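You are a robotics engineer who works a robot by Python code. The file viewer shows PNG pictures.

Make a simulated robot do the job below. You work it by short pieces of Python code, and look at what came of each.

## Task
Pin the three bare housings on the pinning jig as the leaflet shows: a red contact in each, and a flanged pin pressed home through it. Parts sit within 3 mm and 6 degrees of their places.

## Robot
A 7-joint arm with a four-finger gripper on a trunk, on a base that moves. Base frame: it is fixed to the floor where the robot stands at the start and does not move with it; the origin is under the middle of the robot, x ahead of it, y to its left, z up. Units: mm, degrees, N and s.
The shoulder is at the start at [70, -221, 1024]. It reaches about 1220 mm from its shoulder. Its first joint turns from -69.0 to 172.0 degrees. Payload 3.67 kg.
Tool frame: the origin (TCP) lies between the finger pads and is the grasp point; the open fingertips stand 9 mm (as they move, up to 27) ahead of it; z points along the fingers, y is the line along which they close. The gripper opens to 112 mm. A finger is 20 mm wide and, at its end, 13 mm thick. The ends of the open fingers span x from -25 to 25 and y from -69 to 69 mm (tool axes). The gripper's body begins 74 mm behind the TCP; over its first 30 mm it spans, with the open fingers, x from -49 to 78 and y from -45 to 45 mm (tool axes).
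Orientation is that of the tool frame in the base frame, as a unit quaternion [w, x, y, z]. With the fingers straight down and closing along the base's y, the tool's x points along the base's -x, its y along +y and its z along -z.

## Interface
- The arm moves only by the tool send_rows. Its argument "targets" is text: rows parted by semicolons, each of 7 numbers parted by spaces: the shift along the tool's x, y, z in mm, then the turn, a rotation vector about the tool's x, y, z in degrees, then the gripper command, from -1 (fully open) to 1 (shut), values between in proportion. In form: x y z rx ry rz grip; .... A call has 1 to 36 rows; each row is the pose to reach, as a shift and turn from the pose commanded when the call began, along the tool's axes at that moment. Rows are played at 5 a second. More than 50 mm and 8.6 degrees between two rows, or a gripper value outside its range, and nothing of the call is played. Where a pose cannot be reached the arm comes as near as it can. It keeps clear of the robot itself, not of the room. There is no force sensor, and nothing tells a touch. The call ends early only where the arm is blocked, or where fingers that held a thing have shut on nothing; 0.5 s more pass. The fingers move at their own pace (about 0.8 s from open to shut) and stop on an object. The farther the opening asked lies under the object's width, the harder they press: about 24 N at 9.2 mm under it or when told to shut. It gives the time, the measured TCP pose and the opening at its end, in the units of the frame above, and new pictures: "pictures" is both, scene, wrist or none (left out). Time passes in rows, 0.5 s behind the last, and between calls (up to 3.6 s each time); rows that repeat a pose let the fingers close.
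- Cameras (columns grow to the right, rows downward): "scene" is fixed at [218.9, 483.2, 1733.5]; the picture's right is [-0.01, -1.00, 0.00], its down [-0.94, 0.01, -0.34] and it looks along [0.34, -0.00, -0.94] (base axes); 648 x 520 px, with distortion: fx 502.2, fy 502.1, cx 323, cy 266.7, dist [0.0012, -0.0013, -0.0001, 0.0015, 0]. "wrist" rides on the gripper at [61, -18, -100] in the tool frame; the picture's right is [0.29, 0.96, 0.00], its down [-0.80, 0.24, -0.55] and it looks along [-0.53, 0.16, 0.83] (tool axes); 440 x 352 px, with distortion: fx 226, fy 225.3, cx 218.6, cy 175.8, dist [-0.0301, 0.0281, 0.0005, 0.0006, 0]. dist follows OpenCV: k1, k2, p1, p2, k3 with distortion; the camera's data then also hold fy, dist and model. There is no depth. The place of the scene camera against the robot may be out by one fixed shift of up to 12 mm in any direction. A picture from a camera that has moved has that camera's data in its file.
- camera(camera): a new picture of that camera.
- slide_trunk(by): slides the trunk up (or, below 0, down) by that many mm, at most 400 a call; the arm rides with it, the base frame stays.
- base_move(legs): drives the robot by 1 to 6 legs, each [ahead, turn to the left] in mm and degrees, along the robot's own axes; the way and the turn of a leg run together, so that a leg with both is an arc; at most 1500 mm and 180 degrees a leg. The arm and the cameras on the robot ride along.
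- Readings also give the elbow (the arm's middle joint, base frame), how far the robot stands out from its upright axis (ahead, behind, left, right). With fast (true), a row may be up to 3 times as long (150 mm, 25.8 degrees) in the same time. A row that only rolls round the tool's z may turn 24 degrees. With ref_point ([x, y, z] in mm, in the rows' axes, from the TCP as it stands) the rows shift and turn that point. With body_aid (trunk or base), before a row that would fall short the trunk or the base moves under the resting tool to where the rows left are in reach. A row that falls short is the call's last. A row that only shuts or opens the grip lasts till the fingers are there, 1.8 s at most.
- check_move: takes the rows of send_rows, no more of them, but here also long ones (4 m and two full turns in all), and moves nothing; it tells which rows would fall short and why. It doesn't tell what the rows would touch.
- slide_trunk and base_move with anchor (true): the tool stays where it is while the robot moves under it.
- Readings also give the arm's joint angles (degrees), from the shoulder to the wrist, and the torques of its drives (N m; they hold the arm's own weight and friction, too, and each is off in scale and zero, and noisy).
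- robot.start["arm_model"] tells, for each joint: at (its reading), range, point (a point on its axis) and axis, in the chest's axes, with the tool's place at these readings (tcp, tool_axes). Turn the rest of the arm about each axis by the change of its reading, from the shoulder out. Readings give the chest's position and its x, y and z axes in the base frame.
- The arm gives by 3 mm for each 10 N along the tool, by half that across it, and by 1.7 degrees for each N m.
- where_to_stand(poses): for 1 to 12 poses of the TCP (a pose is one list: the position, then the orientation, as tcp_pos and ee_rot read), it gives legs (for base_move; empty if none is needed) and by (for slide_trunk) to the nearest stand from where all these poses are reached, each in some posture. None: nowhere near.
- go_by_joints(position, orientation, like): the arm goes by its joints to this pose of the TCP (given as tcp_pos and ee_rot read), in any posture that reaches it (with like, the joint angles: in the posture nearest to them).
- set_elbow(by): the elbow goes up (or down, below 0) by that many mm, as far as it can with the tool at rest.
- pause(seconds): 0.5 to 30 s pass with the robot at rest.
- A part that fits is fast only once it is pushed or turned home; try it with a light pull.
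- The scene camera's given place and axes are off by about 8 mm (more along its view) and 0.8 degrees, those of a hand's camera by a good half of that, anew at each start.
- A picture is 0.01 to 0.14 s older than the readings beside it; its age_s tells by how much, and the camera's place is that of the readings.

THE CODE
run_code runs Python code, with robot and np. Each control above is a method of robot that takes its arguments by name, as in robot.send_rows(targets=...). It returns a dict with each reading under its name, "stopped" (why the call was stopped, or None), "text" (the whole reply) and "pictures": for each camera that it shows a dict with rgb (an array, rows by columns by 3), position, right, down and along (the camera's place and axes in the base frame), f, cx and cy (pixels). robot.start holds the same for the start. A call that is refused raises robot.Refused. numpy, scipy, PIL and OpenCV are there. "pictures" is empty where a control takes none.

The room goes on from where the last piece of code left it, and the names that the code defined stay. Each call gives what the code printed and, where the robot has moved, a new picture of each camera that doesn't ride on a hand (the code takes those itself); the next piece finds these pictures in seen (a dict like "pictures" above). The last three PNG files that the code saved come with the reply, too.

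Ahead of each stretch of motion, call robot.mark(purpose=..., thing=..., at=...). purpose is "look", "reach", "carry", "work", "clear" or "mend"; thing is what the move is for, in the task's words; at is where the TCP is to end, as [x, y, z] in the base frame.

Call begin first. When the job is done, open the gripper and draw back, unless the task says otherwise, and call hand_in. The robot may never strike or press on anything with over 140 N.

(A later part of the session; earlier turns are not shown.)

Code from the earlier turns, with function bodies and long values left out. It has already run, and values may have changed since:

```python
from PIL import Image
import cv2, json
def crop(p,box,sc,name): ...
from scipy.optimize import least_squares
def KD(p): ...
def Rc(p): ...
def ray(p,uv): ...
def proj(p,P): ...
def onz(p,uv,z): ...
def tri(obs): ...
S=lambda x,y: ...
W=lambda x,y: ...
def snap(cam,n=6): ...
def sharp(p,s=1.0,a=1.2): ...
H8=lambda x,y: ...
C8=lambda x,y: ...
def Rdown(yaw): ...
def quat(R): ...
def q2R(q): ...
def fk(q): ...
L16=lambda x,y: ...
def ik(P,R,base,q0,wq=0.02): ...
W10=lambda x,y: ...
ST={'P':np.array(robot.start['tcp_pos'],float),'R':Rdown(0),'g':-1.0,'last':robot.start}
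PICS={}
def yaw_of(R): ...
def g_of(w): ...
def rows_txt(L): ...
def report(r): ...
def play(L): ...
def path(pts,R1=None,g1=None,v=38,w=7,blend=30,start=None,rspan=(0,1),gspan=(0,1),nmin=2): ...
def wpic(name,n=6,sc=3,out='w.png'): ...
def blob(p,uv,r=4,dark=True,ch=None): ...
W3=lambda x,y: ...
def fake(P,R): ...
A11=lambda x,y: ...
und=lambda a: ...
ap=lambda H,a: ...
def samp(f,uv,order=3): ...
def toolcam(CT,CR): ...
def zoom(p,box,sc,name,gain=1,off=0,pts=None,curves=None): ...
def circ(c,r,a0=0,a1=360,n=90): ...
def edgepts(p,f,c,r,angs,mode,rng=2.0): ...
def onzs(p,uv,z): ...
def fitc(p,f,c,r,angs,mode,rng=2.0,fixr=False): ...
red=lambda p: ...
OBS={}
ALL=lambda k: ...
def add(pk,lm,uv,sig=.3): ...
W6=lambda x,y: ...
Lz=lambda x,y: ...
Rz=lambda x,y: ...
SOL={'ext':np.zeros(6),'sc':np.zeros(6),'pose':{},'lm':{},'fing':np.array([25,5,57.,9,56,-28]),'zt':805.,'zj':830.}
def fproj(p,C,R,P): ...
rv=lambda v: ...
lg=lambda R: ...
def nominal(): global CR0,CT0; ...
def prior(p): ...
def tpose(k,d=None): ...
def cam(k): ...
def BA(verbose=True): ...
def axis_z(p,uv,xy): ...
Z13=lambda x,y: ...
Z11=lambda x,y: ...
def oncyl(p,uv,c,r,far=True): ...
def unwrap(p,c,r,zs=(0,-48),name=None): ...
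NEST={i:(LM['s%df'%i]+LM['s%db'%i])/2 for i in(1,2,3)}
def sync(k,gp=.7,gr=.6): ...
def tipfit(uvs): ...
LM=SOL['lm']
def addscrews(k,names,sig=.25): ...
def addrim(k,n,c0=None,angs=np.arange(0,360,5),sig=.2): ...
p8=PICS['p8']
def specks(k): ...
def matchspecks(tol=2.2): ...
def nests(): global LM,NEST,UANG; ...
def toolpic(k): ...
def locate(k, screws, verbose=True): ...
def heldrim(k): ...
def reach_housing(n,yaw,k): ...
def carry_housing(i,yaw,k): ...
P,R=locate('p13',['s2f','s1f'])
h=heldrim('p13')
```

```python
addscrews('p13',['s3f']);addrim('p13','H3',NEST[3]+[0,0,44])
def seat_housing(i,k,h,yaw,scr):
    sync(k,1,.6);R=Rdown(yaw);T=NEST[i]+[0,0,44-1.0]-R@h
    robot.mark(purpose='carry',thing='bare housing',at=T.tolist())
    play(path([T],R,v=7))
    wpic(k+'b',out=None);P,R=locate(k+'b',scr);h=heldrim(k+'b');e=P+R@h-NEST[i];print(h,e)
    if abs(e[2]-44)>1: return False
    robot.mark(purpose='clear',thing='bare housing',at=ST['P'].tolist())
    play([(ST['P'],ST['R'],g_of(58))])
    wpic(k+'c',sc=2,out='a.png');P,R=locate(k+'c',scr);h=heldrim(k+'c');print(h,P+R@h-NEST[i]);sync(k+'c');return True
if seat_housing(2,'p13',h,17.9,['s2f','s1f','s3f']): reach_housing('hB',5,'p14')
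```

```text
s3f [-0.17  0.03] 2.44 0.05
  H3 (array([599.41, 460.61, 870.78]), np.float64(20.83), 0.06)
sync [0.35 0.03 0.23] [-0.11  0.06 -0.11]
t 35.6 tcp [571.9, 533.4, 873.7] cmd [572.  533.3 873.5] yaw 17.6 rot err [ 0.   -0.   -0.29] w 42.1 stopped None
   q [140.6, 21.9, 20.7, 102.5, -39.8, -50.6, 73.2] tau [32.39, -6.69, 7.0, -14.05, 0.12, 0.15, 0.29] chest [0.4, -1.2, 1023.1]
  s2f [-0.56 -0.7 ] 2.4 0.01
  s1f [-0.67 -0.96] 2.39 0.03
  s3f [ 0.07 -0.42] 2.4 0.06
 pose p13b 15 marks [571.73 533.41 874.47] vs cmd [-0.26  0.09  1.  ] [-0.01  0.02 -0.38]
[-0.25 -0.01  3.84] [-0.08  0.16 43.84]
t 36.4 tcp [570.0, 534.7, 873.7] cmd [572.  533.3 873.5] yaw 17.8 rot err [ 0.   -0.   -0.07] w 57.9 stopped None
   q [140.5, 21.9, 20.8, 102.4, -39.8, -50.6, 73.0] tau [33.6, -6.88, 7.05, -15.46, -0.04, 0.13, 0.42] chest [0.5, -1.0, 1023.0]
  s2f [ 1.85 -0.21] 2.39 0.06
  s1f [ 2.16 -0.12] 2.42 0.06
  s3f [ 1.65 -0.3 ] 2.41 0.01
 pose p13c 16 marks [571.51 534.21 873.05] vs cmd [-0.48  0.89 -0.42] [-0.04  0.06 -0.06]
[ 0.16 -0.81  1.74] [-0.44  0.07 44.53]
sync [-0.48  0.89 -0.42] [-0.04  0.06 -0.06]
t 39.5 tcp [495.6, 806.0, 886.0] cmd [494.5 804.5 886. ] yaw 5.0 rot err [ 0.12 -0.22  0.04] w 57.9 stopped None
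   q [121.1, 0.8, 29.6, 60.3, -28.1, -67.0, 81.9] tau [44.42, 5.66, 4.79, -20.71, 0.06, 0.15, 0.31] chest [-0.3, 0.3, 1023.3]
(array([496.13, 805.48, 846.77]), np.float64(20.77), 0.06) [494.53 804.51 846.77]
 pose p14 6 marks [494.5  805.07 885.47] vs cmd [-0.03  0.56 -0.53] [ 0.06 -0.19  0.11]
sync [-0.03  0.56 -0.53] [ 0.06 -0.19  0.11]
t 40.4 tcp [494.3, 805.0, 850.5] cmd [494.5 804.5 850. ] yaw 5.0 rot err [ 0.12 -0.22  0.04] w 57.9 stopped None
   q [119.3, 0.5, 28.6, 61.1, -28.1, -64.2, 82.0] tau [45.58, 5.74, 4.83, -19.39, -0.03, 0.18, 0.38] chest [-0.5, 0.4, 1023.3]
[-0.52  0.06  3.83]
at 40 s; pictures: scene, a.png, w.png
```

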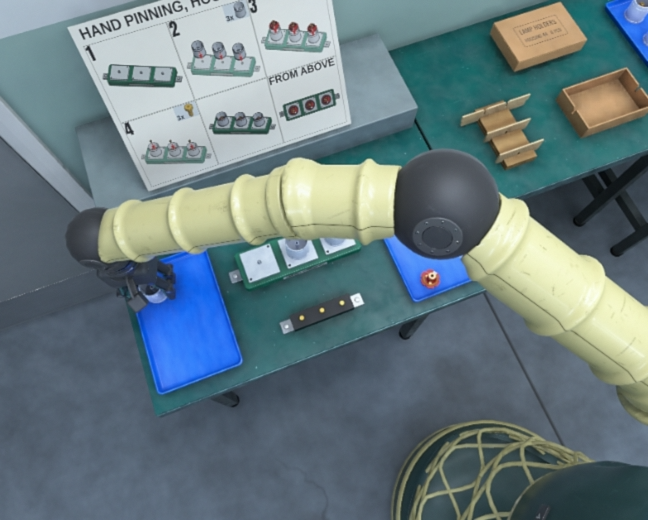

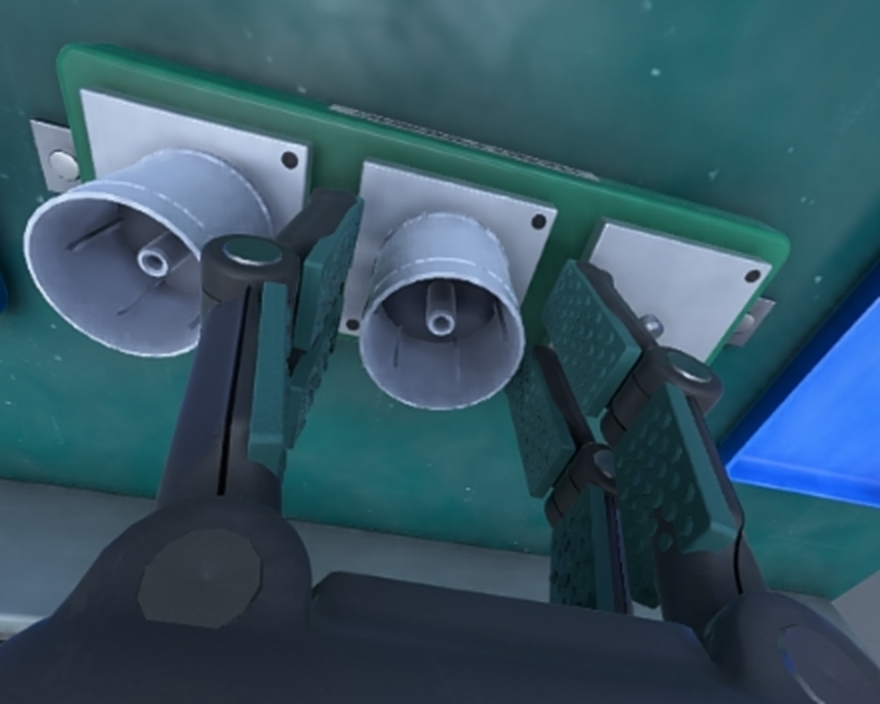

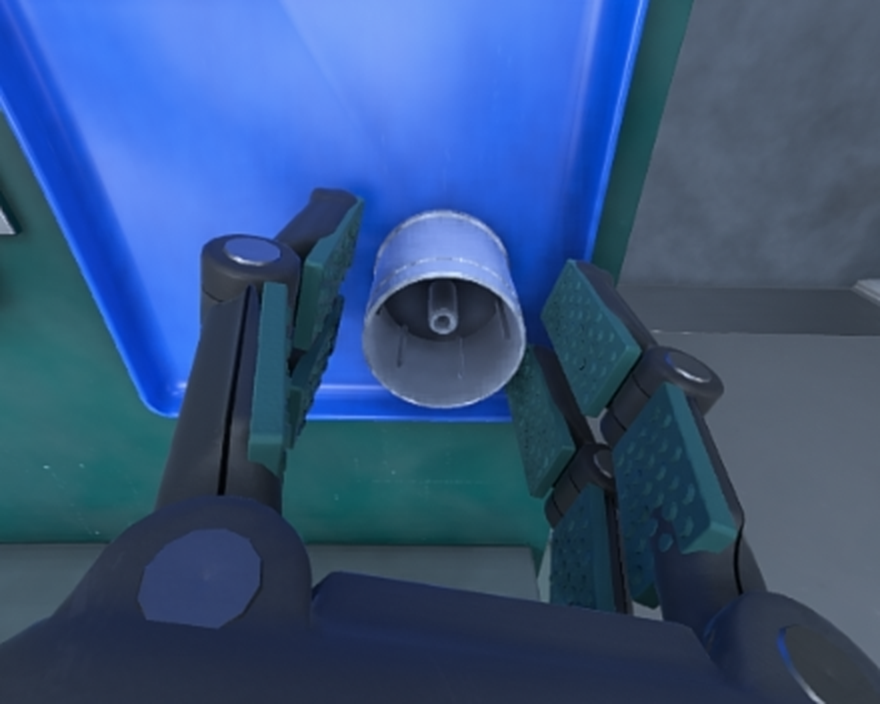

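```python
carry_housing(1,17.9,'p15')
P,R=locate('p15',['s2f','s1f']);h=heldrim('p15');print(h,P+R@h-NEST[1])
Image.fromarray(unwrap(cam('p15'),P+R@h,19.3)).save('b.png')
addrim('p15','H2',NEST[2]+[0,0,44])
if np.linalg.norm(h-[0,0,4])<2 and abs(ST['last']['grip_width']-42.1)<1: print(seat_housing(1,'p15',h,17.9,['s2f','s1f']))
```

```text
t 41.1 tcp [494.0, 804.8, 850.5] cmd [494.5 804.5 850. ] yaw 5.2 rot err [0.34 0.13 0.16] w 41.9 stopped None
   q [119.3, 0.6, 28.7, 61.1, -27.9, -64.3, 81.9] tau [44.87, 5.59, 4.21, -20.21, -0.08, 0.11, 0.36] chest [-0.8, 0.5, 1023.3]
t 43.3 tcp [545.6, 605.7, 893.5] cmd [544.5 606.4 893. ] yaw 17.8 rot err [ 0.   -0.   -0.07] w 41.9 stopped None
   q [136.8, 16.9, 25.3, 93.9, -36.3, -54.9, 73.3] tau [37.26, -3.17, 6.56, -16.64, -0.16, 0.12, 0.37] chest [-0.4, 0.4, 1023.3]
  s2f [-0.95  0.89] 2.41 0.05
  s1f [-0.44  0.52] 2.42 0.06
 pose p15 13 marks [544.32 605.75 893.13] vs cmd [-0.16 -0.67  0.13] [-0.1   0.08 -0.19]
[-0.14  0.09  3.35] [-0.06 -0.55 63.  ]
  H2 (array([571.94, 533.59, 870.78]), np.float64(20.86), 0.06)
sync [-0.16 -0.67  0.13] [-0.1   0.08 -0.19]
t 44.4 tcp [544.5, 605.2, 873.6] cmd [544.4 606.3 873.1] yaw 17.8 rot err [ 0.   -0.   -0.07] w 41.9 stopped None
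   q [135.7, 16.5, 24.7, 94.3, -36.5, -53.2, 73.4] tau [36.18, -1.92, 6.99, -16.51, -0.05, 0.16, 0.35] chest [-0.5, 0.3, 1023.4]
  s2f [-0.48 -0.42] 2.42 0.05
  s1f [-0.37 -0.92] 2.42 0.06
 pose p15b 15 marks [544.38 605.9  874.32] vs cmd [ 0.   -0.38  1.19] [-0.02  0.06 -0.19]
[-0.26  0.1   3.49] [ 0.11 -0.34 44.05]
t 45.1 tcp [544.4, 605.6, 874.4] cmd [544.4 606.3 873.1] yaw 17.8 rot err [-0.02  0.11 -0.07] w 58.1 stopped None
   q [135.7, 16.5, 24.7, 94.3, -36.4, -53.1, 73.4] tau [37.28, -2.19, 6.55, -16.74, 0.09, 0.11, 0.31] chest [-0.4, 0.3, 1023.4]
  s2f [-1.6  0.6] 2.46 0.04
  s1f [-0.94  0.14] 2.41 0.06
 pose p15c 15 marks [544.1  605.84 873.41] vs cmd [-0.27 -0.45  0.29] [ 0.05  0.11 -0.19]
[-0.24 -0.16  2.28] [-0.11 -0.65 44.35]
sync [-0.27 -0.45  0.29] [ 0.05  0.11 -0.19]
True
at 45 s; pictures: scene, w.png, b.png, a.png
```

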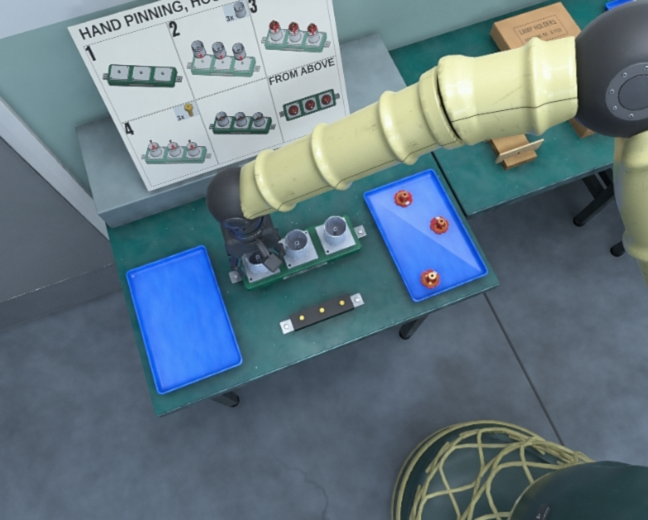

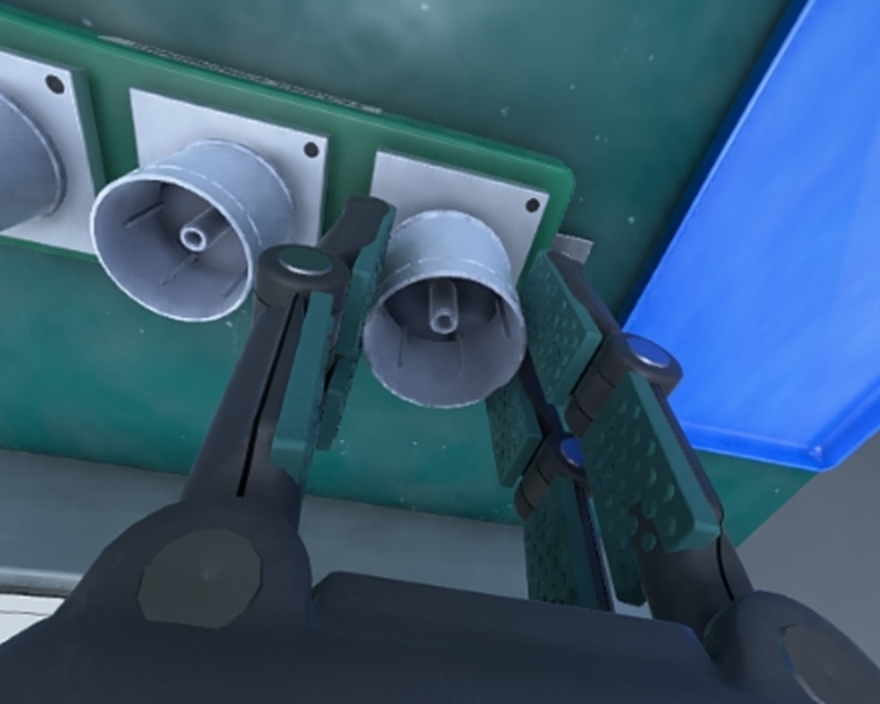

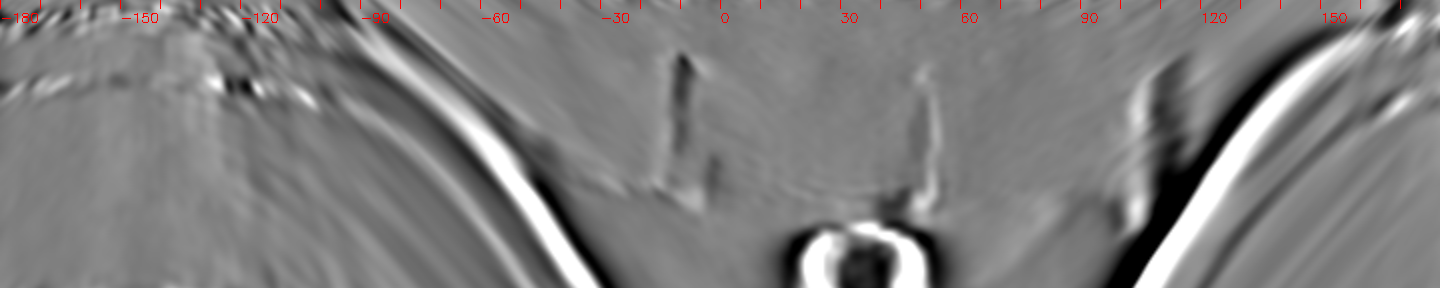

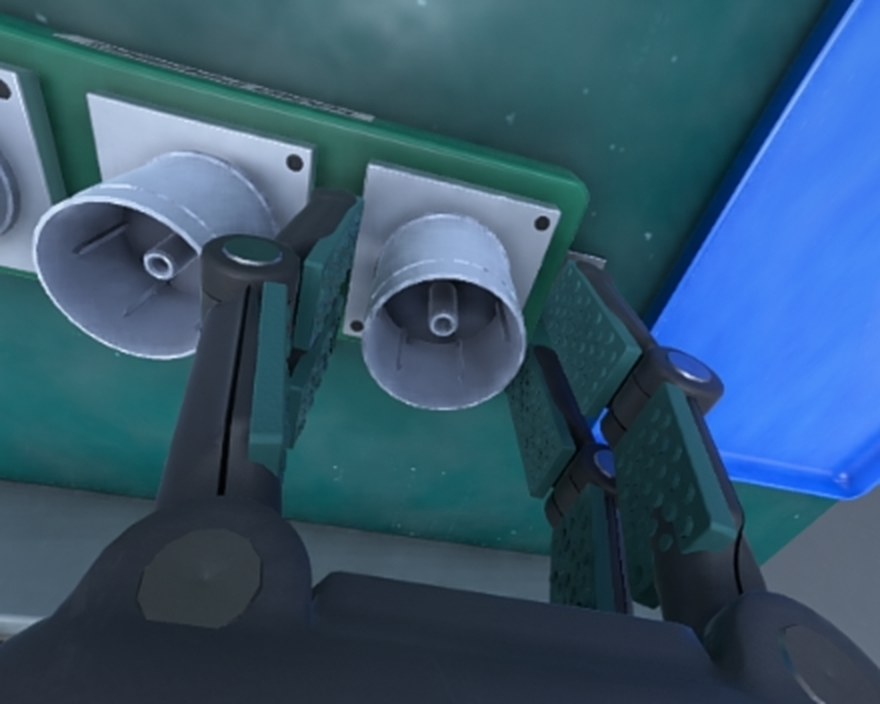

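```python
def topview(p,c,half=24,sc=10,gain=1.):
    g=np.arange(-half,half,1/sc)+.5/sc;X,Y=np.meshgrid(g,-g);P=np.c_[c[0]+X.ravel(),c[1]+Y.ravel(),np.full(X.size,c[2])];uv=fproj(p,p['position'],Rc(p),P)
    im=np.dstack([samp(p['f32'][...,j],uv).reshape(X.shape) for j in range(3)]);return np.clip(im*gain,0,255).astype(np.uint8).copy()
for k,n,uv in [('p1','c2',(110+218/9-.5,45+360/9-.5)),('p1','c3',(110+577/9-.5,45+742/9-.5)),('p8','c3',(5+286/14-.5,92+240/14-.5)),('p0','c1',W6(400,268)),('s','c1',C8(440,780)),('s','c2',C8(459,343)),('s','c3',C8(219,224))]:
    P=onz(cam(k),uv,805)-LM[n];print(k,n,round(np.degrees(np.arctan2(P[1],P[0])),1),np.hypot(*P[:2]).round(1))
print('mark z',tri([(cam('p1'),(110+577/9-.5,45+742/9-.5)),(cam('p8'),(5+286/14-.5,92+240/14-.5))]))
rb=lambda p:p['f32'][...,0]-p['f32'][...,2]
for k,n in [('p1','c2'),('p2','c2'),('p1','c3'),('p8','c3')]:
    c=cam(k);print(k,n,'hub',fitc(c,c['f32'][...,1],LM[n],6.5,np.arange(0,360,10),'down',1.5)[:3],'hole',fitc(c,c['f32'][...,0],LM[n],2.3,np.arange(0,360,10),'up',1.2)[:3],'disc',fitc(c,rb(c),np.r_[LM[n][:2],804.5],19,np.arange(0,360,5),'down',2)[:3])
Image.fromarray(np.hstack([topview(cam(k),np.r_[LM[n][:2],804.5]) for k,n in [('p0','c1'),('p1','c2'),('p8','c3')]])).save('a.png')
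c=cam('p8');zoom(p8,(5,92,70,150),14,'c.png',1.3,curves=[proj(c,circ(LM['c3']-[0,0,d],r)) for d,r in[(0,6.5),(7,6.5),(20.3,19.3)]])
tc=cam('tool')
print('w42',tipfit([(25,-1,W3(594,310)),(25,1,W3(813,373)),(-25,1,W3(727,597))][:2]),'w62',tipfit([(25,-1,W3(535,293)),(25,1,W3(865,392)),(5,1,W3(820,480)),(-5,1,W3(800,519)),(-25,1,W3(765,588))]))
zoom(PICS['p15c'],(130,85,340,260),6,'b.png',2)
```

```text
p1 c2 4.9 15.0
p1 c3 -142.6 12.0
p8 c3 -129.2 12.9
p0 c1 -34.5 14.1
s c1 -38.7 16.8
s c2 9.1 16.5
s c3 -141.9 12.3
mark z (array([678.21, 311.36, 810.  ]), [0.0, 0.0])
p1 c2 hub (array([629.91, 249.5 , 824.81]), np.float64(6.56), 0.06) hole (array([630.08, 249.47, 824.81]), np.float64(2.75), 0.06) disc (array([630.36, 249.09, 804.5 ]), np.float64(19.24), 0.3)
p2 c2 hub (array([630.01, 249.51, 824.81]), np.float64(6.56), 0.06) hole (array([629.97, 249.51, 824.81]), np.float64(2.8), 0.11) disc (array([630.44, 249.17, 804.5 ]), np.float64(19.21), 0.3)
p1 c3 hub (array([689.95, 318.04, 824.8 ]), np.float64(6.8), 0.21) hole (array([689.91, 318.41, 824.8 ]), np.float64(2.4), 0.12) disc (array([690.8 , 318.24, 804.5 ]), np.float64(19.16), 0.36)
p8 c3 hub (array([690.58, 318.19, 824.8 ]), np.float64(6.74), 0.27) hole (array([689.95, 318.46, 824.8 ]), np.float64(2.23), 0.12) disc (array([690.98, 317.71, 804.5 ]), np.float64(19.61), 0.74)
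w42 (array([21.21, 26.34,  0.25]), np.float64(0.2766500519696109)) w62 (array([31.6 , 24.58,  0.05]), np.float64(0.6328633751226533))
at 45 s; pictures: a.png, c.png, b.png
```

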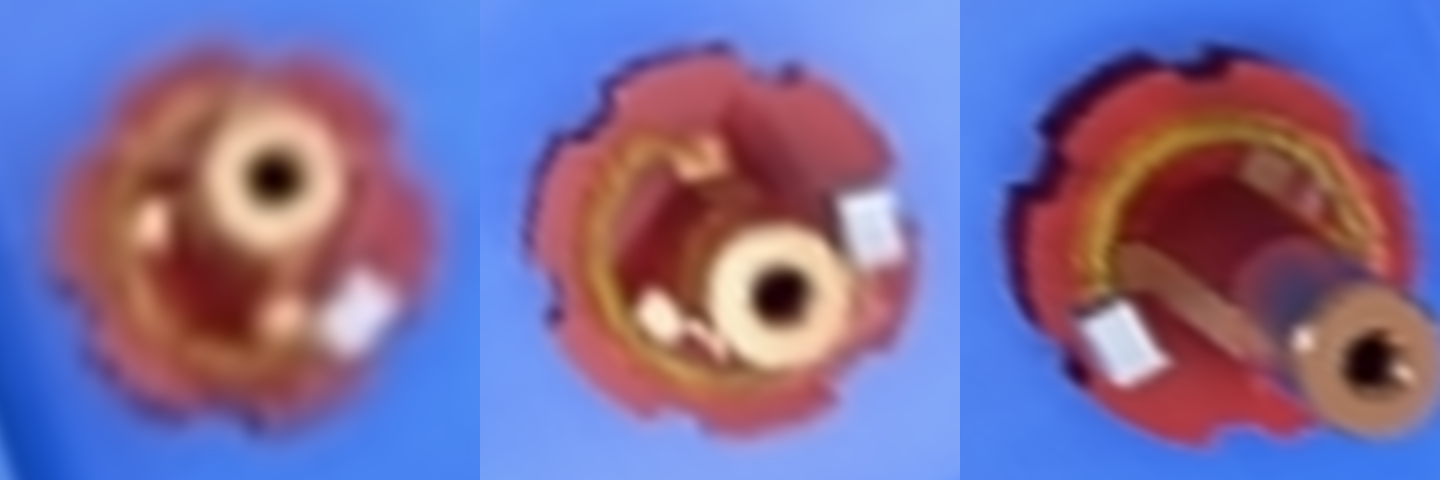

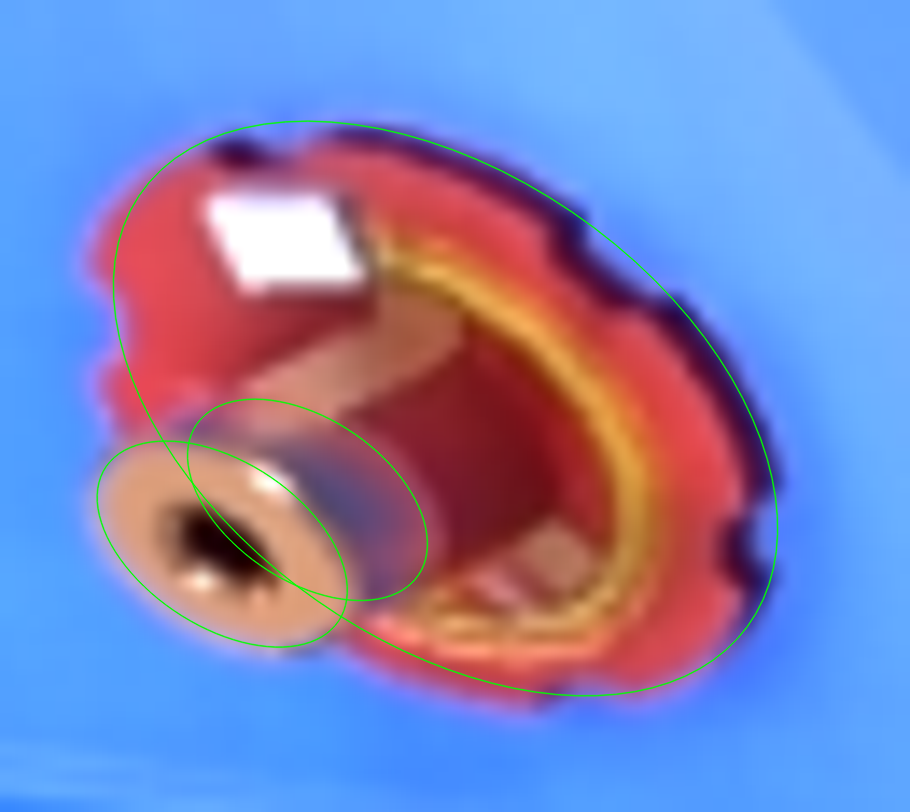

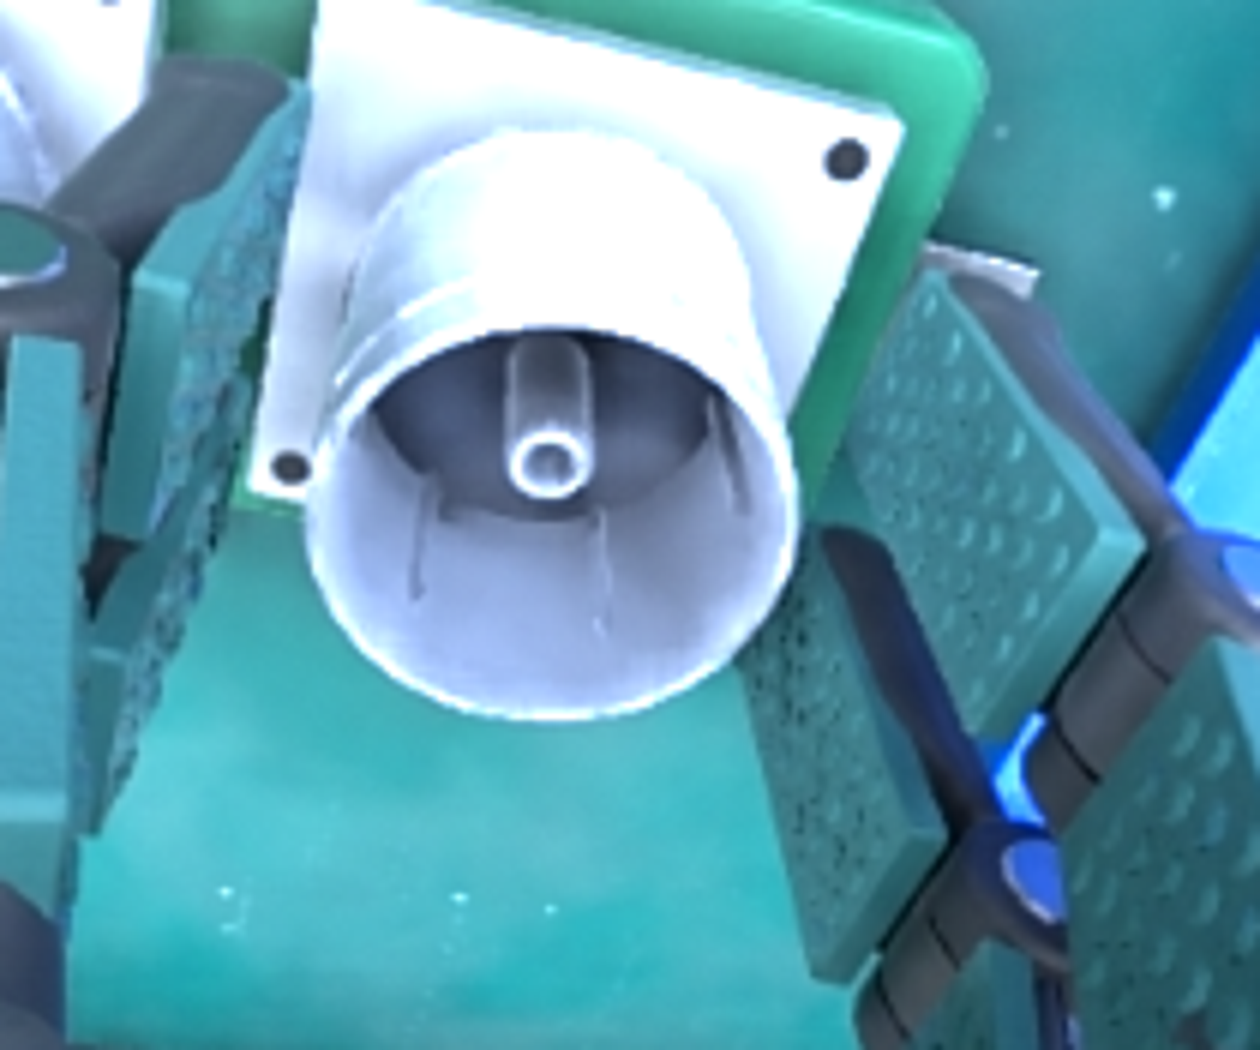

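```python
def reach_contact(n,yaw,k):
    R=Rdown(yaw);T=LM[n]-R@np.array([15,0,26+18])
    robot.mark(purpose='reach',thing='red contact',at=(T-[0,0,23]).tolist())
    play(path([np.r_[ST['P'][:2],925],np.r_[T[:2],915],T],R,g_of(28),blend=25,w=8,rspan=(.1,.95),gspan=(.25,.8)))
    wpic(k,n=10)
reach_contact('c3',10,'p16')
```

```text
t 48.6 tcp [706.4, 322.4, 867.6] cmd [704.7 321.  868.8] yaw 10.1 rot err [ 0.12 -0.1   0.1 ] w 27.5 stopped None
   q [156.5, 38.8, 0.7, 113.5, -49.6, -49.6, 69.4] tau [24.19, -24.46, 7.94, -12.74, -0.11, 0.21, 0.35] chest [-0.3, 0.1, 1023.6]
at 49 s; pictures: scene, w.png
```

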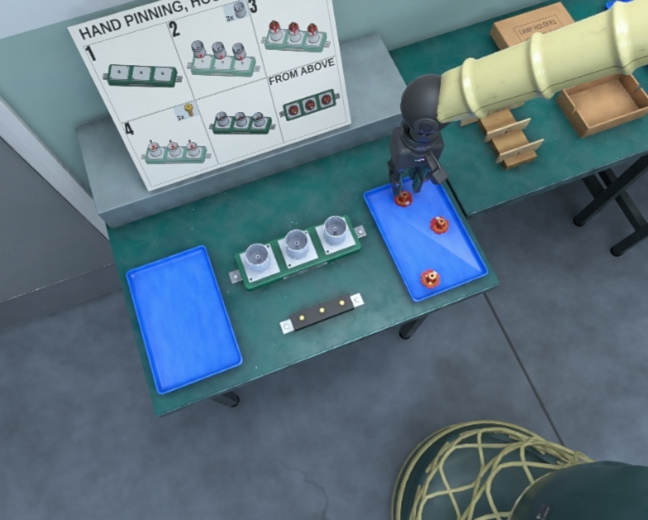

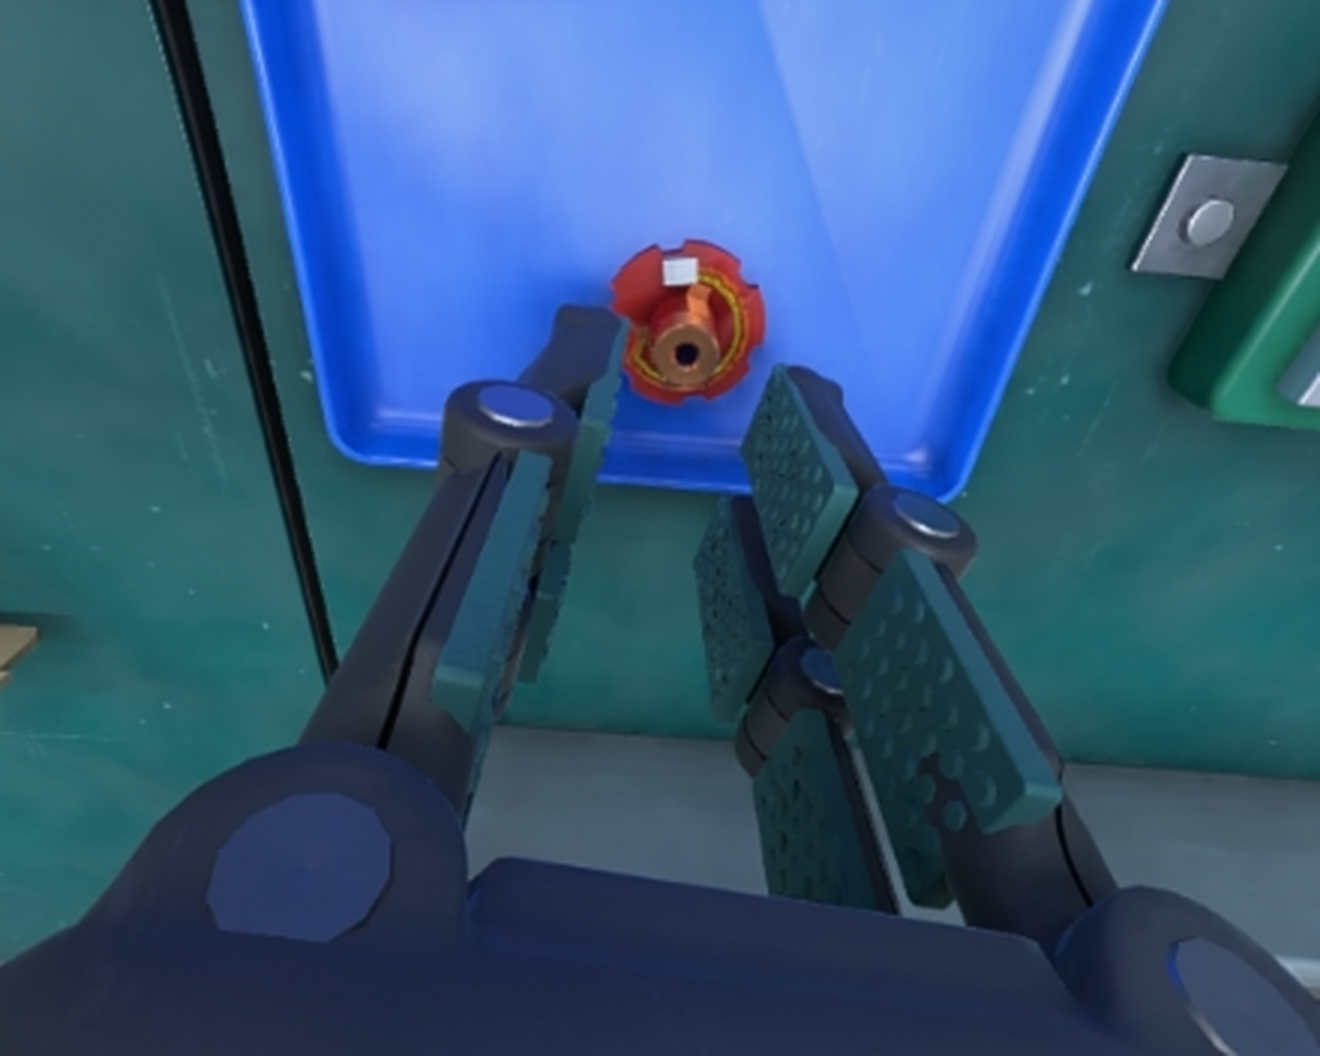

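```python
import time
def addhole(k,n,c0=None):
    c=cam(k);P=SOL['lm'][n] if c0 is None else c0
    q=fitc(c,red(c),onz(c,blob(c,proj(c,P)[0],6,ch=lambda f:f[...,0]),P[2]),2.4,np.arange(0,360,12),'up',1.0);add(k,n,proj(c,q[0])[0],.3);print(' ',n,q[:3]);return q[0]
addhole('p16','c3');add('p16','bR',W3(1213,223),.7);add('p8','bR',W3(481,315),.7);add('p9','bR',W3(448,341),.7);add('p12b','bL',W(188,168),.8)
locate('p16',[])
# drop near-duplicate views from the joint fit
for o in [o for o in OBS if o[0] in('p10','p13b','p15b')]: del OBS[o]
t0=time.time();BA(False);nests();print(time.time()-t0,LM['c3'],NEST,tpose('p16')[0])
c=cam('p16');p16=PICS['p16']
zoom(p16,(175,70,290,200),8,'a.png',1.5)
def polar(p,c,r0=8,r1=22):
    A=np.arange(-180,180,.25);Rr=np.arange(r1,r0,-.07);a,r=np.meshgrid(np.radians(A),Rr)
    P=np.c_[c[0]+(r*np.cos(a)).ravel(),c[1]+(r*np.sin(a)).ravel(),np.full(a.size,c[2])];uv=fproj(p,p['position'],Rc(p),P)
    h=np.clip(np.dstack([samp(p['f32'][...,j],uv).reshape(a.shape) for j in range(3)]),0,255).astype(np.uint8).copy()
    for d in range(-180,180,10):
        cv2.line(h,((d+180)*4,0),((d+180)*4,8),(255,255,0))
        if d%30==0: cv2.putText(h,str(d),((d+180)*4,22),0,.45,(255,255,0))
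    return h
Image.fromarray(np.vstack([polar(c,LM['c3']-[0,0,d]) for d in(17,18.5,20)])).save('b.png')
```

```text
c3 (array([689.31, 319.16, 824.8 ]), np.float64(2.47), 0.1)
 pose p16 4 marks [705.73 321.27 867.72] vs cmd [ 0.99  0.25 -1.09] [ 0.07 -0.18  0.13]
chi2 285.0 dof 443 ext [ 0.92 -2.17  3.77 -0.27 -0.67  0.14] +- [0.47 0.21 0.95 0.05 0.06 0.05] 
sc [-2.87  1.47  0.1   0.14  0.4   0.32] fing [ 25.12   5.08  56.3    8.88  57.24 -35.87] zt,zj [799.07 827.19] [0.98 0.98]
bad {('p8', 't11'): [-1.6, -0.2], ('p8', 't27'): [1.4, -0.9], ('p8', 't28'): [-1.5, 0.2], ('p13', 't25'): [1.1, 0.7], ('p15c', 't38'): [1.1, 0.8]}
3.5836949348449707 [689.62 318.62 825.  ] {1: array([544.46, 606.49, 827.18]), 2: array([571.97, 533.4 , 827.19]), 3: array([599.49, 460.32, 827.2 ])} [705.48 321.5  867.78]
at 49 s; pictures: a.png, b.png
```

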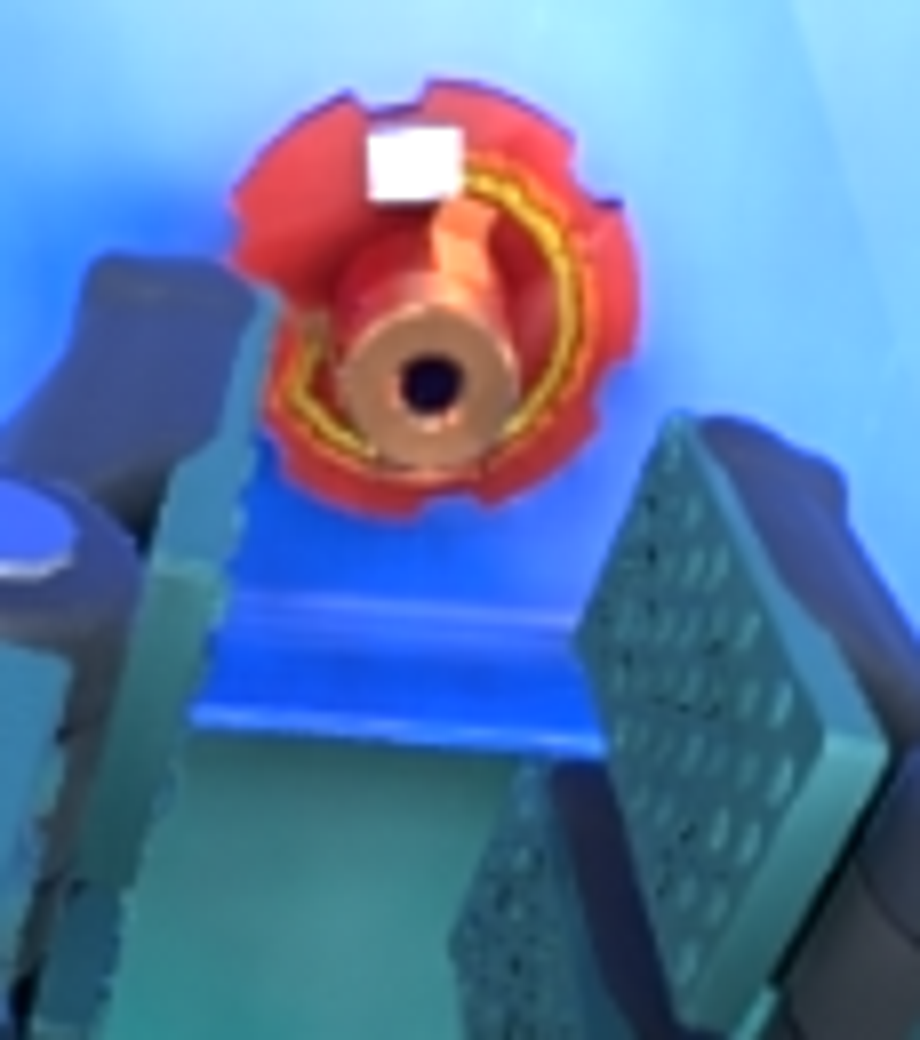

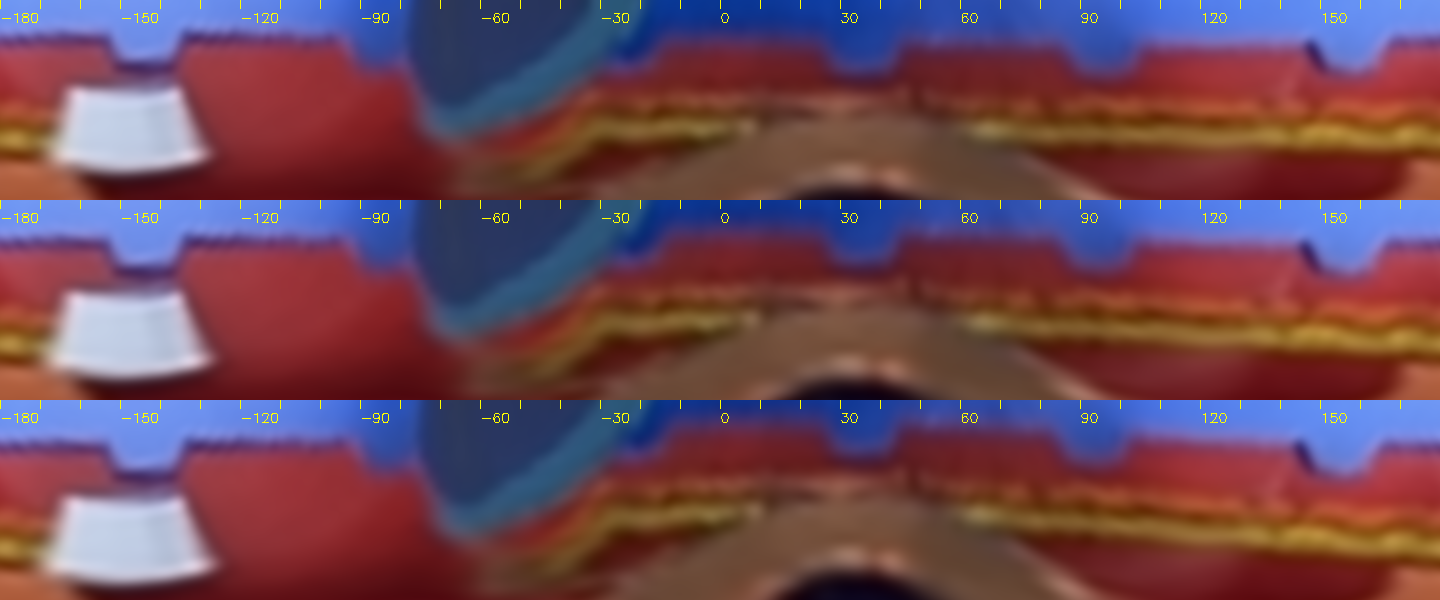

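```python
tc=cam('tool');Z8=lambda x,y:(175+x/8-.5,70+y/8-.5)
print(tipfit([(25,-1,Z8(282,288)),(25,1,Z8(671,408)),(5,1,Z8(572,640)),(-5,1,Z8(520,750)),(-25,1,Z8(446,945))]))
def grip_contact(n,k,yaw,depth=5.5,c0=None):
    sync(k,.9,.6);R=Rdown(yaw);T=(LM[n] if c0 is None else c0)-R@np.array([15,0,25.8-depth])
    robot.mark(purpose='reach',thing='red contact',at=T.tolist())
    play(path([T],R,v=12))
    wpic(k+'b',out=None);t=toolpic(k+'b');q=fitc(t,red(t),onz(t,blob(t,proj(t,[15,0,20.3])[0],7,ch=lambda f:f[...,0]),20.3),2.4,np.arange(0,360,12),'up',1.0);print(q[:3])
    if np.linalg.norm(q[0][:2]-[15,0])>1.5 or abs(q[1]-2.45)>.4: crop(t,(0,0,440,352),3,'w.png');return False
    play([(T,R,g_of(6))]);wpic(k+'c',n=10,out=None);zoom(PICS[k+'c'],(175,70,290,200),8,'a.png',1.5);return True
print(grip_contact('c3','p16',10))
```

```text
(array([14.16, 27.2 , -0.06]), np.float64(0.6765523239858453))
sync [ 0.74  0.48 -1.02] [ 0.09 -0.16  0.12]
t 49.6 tcp [705.2, 321.8, 844.7] cmd [704.4 321.2 845.3] yaw 10.1 rot err [ 0.12 -0.1   0.1 ] w 27.5 stopped None
   q [154.4, 39.1, 0.6, 113.9, -51.1, -47.6, 70.5] tau [24.76, -23.37, 7.89, -13.04, -0.14, 0.21, 0.29] chest [-0.5, 0.4, 1023.9]
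(array([15.52,  0.66, 20.3 ]), np.float64(2.58), 0.18)
t 50.1 tcp [704.5, 322.9, 845.0] cmd [704.4 321.2 845.3] yaw 10.1 rot err [ 0.12 -0.1   0.1 ] w 14.4 stopped None
   q [154.4, 39.1, 0.8, 113.9, -51.0, -47.7, 70.5] tau [24.37, -23.66, 7.95, -12.42, -0.04, 0.04, 0.33] chest [-0.6, 0.5, 1023.9]
True
at 50 s; pictures: scene, a.png
```

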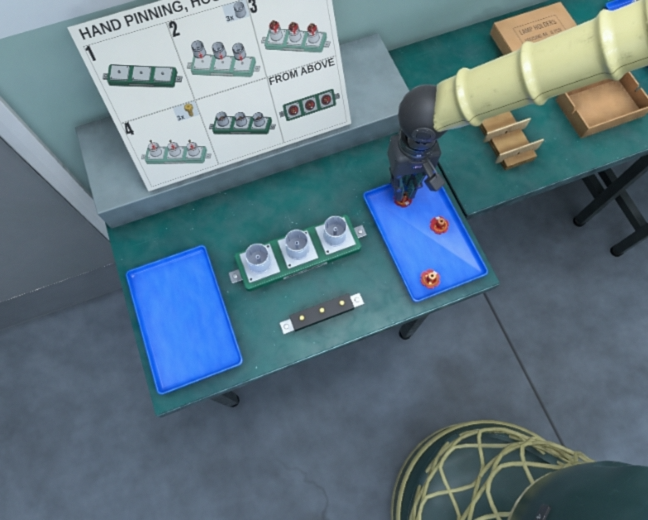

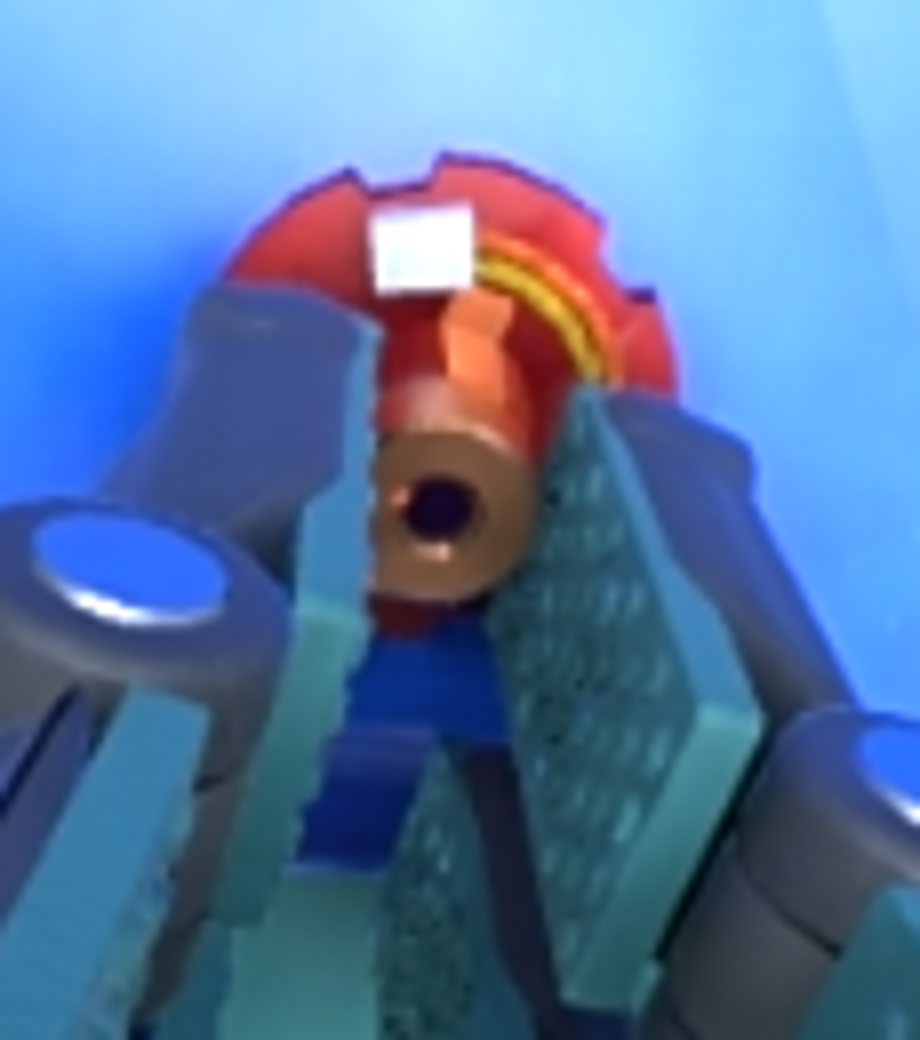

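```python
def carry_contact(i,yaw,k):
    R=Rdown(yaw);T=NEST[i]+[0,0,44+22+7]-R@np.array([15,0,20.3])
    robot.mark(purpose='carry',thing='red contact',at=(T-[0,0,22]).tolist())
    play(path([np.r_[ST['P'][:2],935],np.r_[T[:2],940],T],R,blend=25,w=8,rspan=(.08,.95)))
    wpic(k,n=12);zoom(PICS[k],(175,70,290,200),8,'a.png',1.5)
carry_contact(1,24.7,'p17')
```

```text
t 53.5 tcp [557.1, 613.8, 921.7] cmd [558.1 612.8 920.5] yaw 24.8 rot err [0.   0.   0.12] w 14.4 stopped None
   q [137.0, 18.2, 27.2, 91.1, -37.1, -59.0, 65.5] tau [37.0, -3.42, 7.0, -16.85, -0.12, 0.25, 0.35] chest [1.0, 0.5, 1023.2]
at 54 s; pictures: scene, w.png, a.png
```

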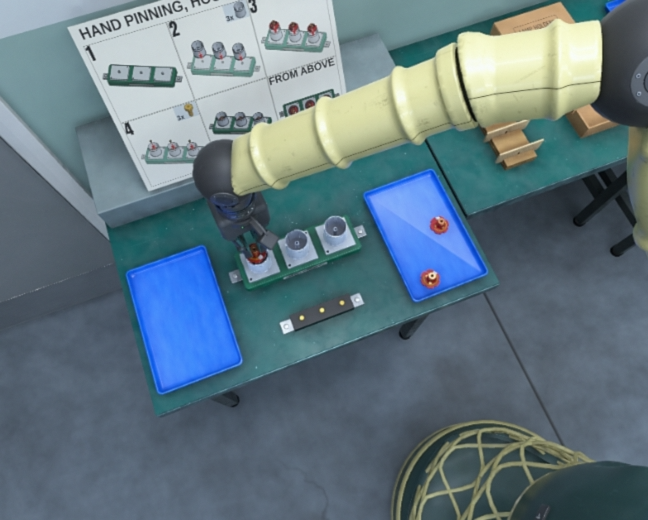

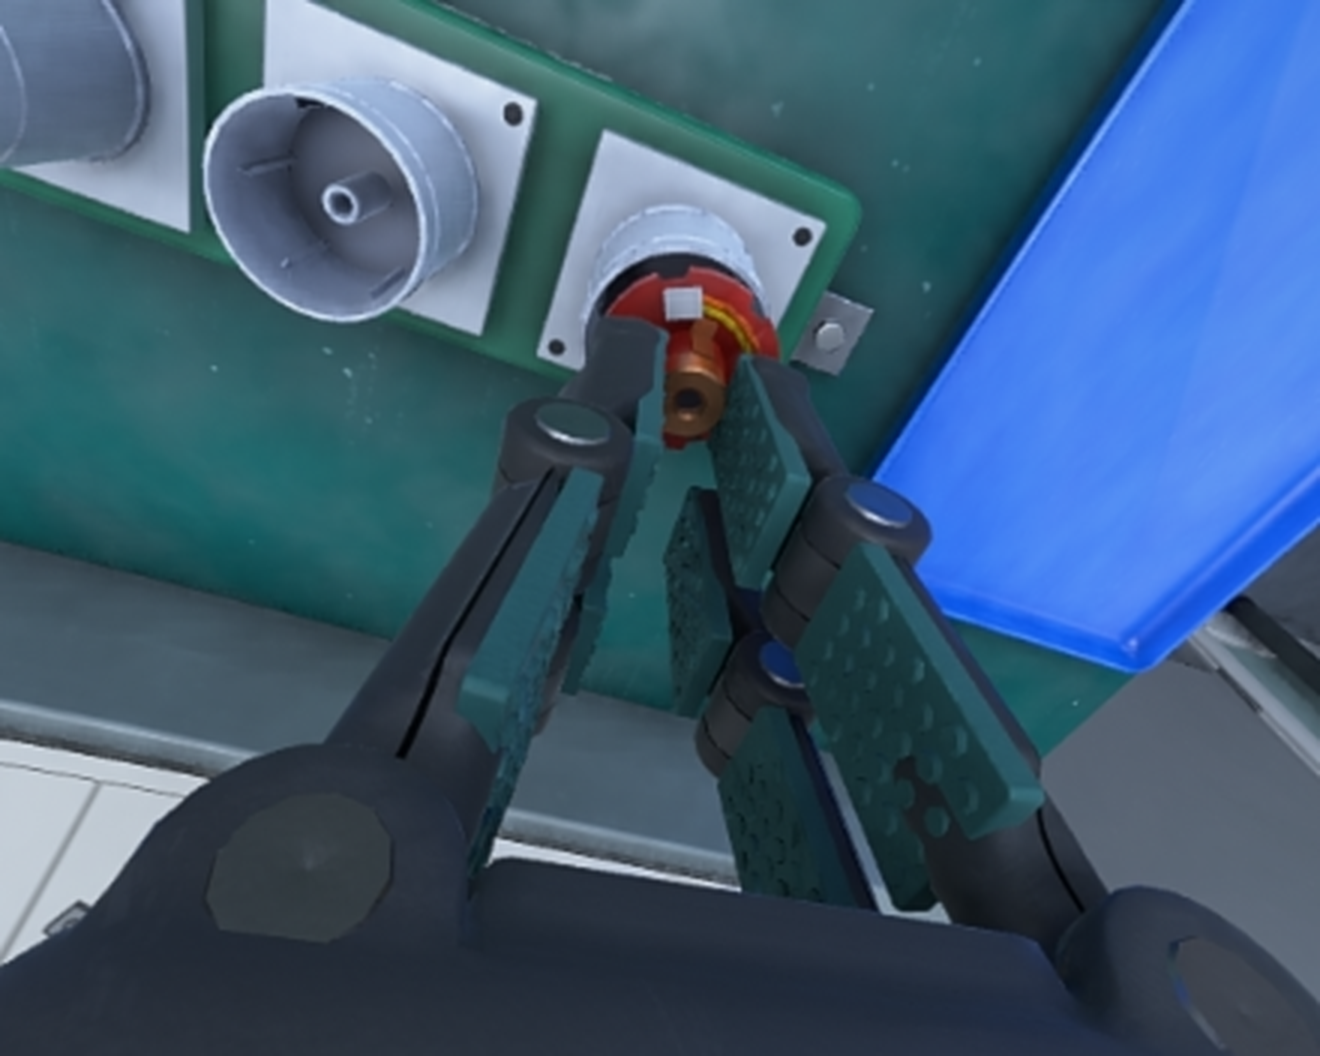

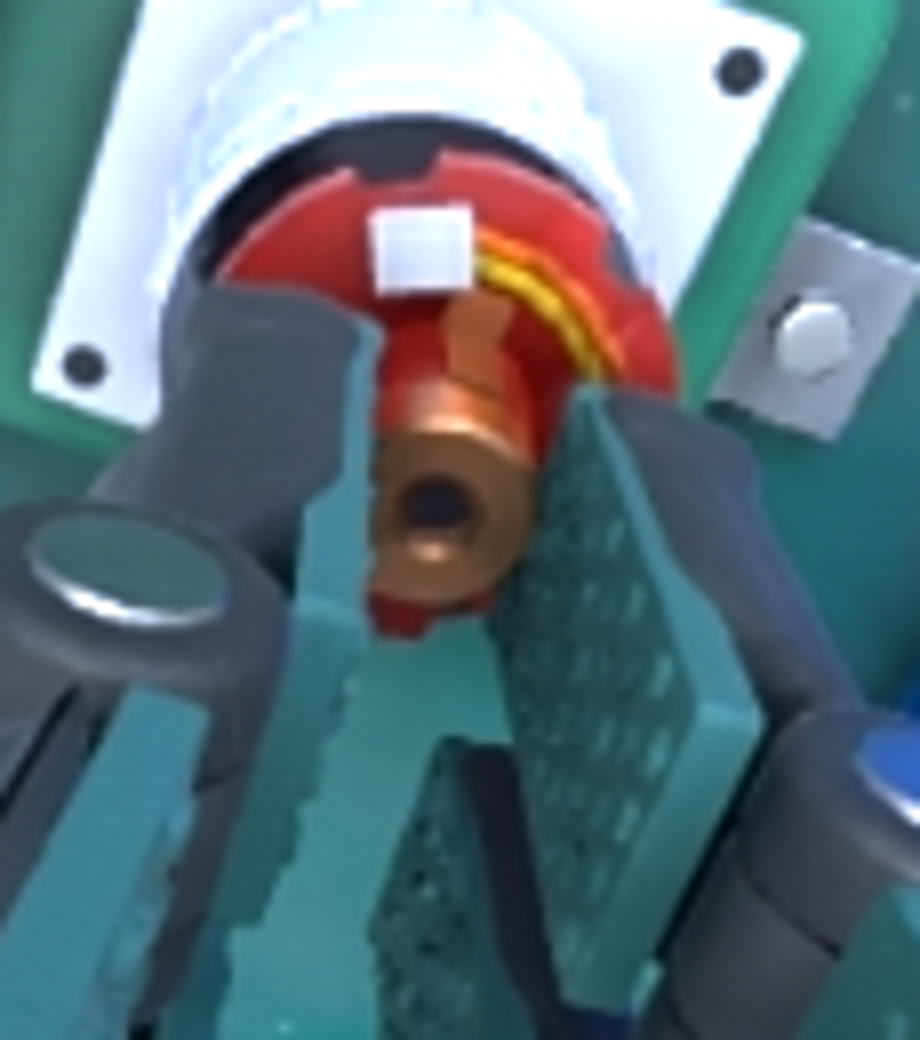

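```python
addrim('p17','H2',NEST[2]+[0,0,44]);add('p17','bL',W3(830,336),.7)
P,R=locate('p17',['s2f','s1f','s1b'])
rg=lambda p:p['f32'][...,0]-p['f32'][...,1]
def heldcontact(k,z,key):
    t=toolpic(k);q=fitc(t,red(t),onz(t,blob(t,proj(t,[15,0,z])[0],7,ch=lambda f:f[...,0]),z),2.4,np.arange(0,360,12),'up',1.0)
    angs=[a for a in list(range(-62,55,3))+list(range(164,172,3)) if abs((a-key+30)%60-30)>12]
    d=fitc(t,red(t),q[0]+[0,0,17.5],19.2,angs,'down',1.5)
    Q=onzs(t,d[3],z+17.5);s=least_squares(lambda x:np.linalg.norm(Q[:,:2]-x,axis=1)-19.2,q[0][:2],loss='soft_l1',f_scale=.2)
    print('hole',q[:3],'disc',d[:3],s.x);return q[0],np.r_[s.x,z+17.5]
hq,dq=heldcontact('p17',19.9,-26)
print('hub err',P+R@hq-NEST[1],'disc err',P+R@dq-NEST[1])
c=cam('p17');print('rim inner',fitc(c,c['f32'][...,2],NEST[1]+[0,0,44],20,np.arange(180,290,4),'up',1.2)[:3],fitc(c,c['f32'][...,2],NEST[2]+[0,0,44],20,np.arange(0,360,4),'up',1.2)[:3],NEST)
Image.fromarray(polar(c,P+R@dq)).save('b.png')
zoom(c,(175,60,290,170),9,'a.png',1.1,curves=[proj(c,circ(NEST[1]+[0,0,44],20.0)),proj(c,circ(P+R@dq,19.2)),proj(c,circ(P+R@hq,6.6))])
print(tipfit([(25,-1,Z8(383,327)),(25,1,Z8(576,382)),(-5,1,Z8(438,735)),(-25,1,Z8(370,925))]))
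```

```text
H2 (array([571.71, 534.05, 871.19]), np.float64(20.85), 0.06)
  s2f [0.52 0.17] 2.38 0.06
  s1f [0.61 0.38] 2.35 0.05
  s1b [0.3  0.25] 2.31 0.06
 pose p17 11 marks [557.04 613.74 921.63] vs cmd [-1.05  0.99  1.14] [-0.1   0.    0.17]
hole (array([15.89, -0.46, 19.9 ]), np.float64(2.37), 0.19) disc (array([15.35, -0.19, 37.4 ]), np.float64(19.82), 0.11) [16.02 -0.35]
hub err [-1.64  0.11 74.56] disc err [-1.8   0.13 57.06]
rim inner (array([544.49, 606.12, 871.18]), np.float64(20.14), 0.05) (array([571.8 , 533.79, 871.19]), np.float64(20.25), 0.06) {1: array([544.46, 606.49, 827.18]), 2: array([571.97, 533.4 , 827.19]), 3: array([599.49, 460.32, 827.2 ])}
(array([ 6.97, 26.41,  0.04]), np.float64(0.5703805403139768))
at 54 s; pictures: b.png, a.png
```

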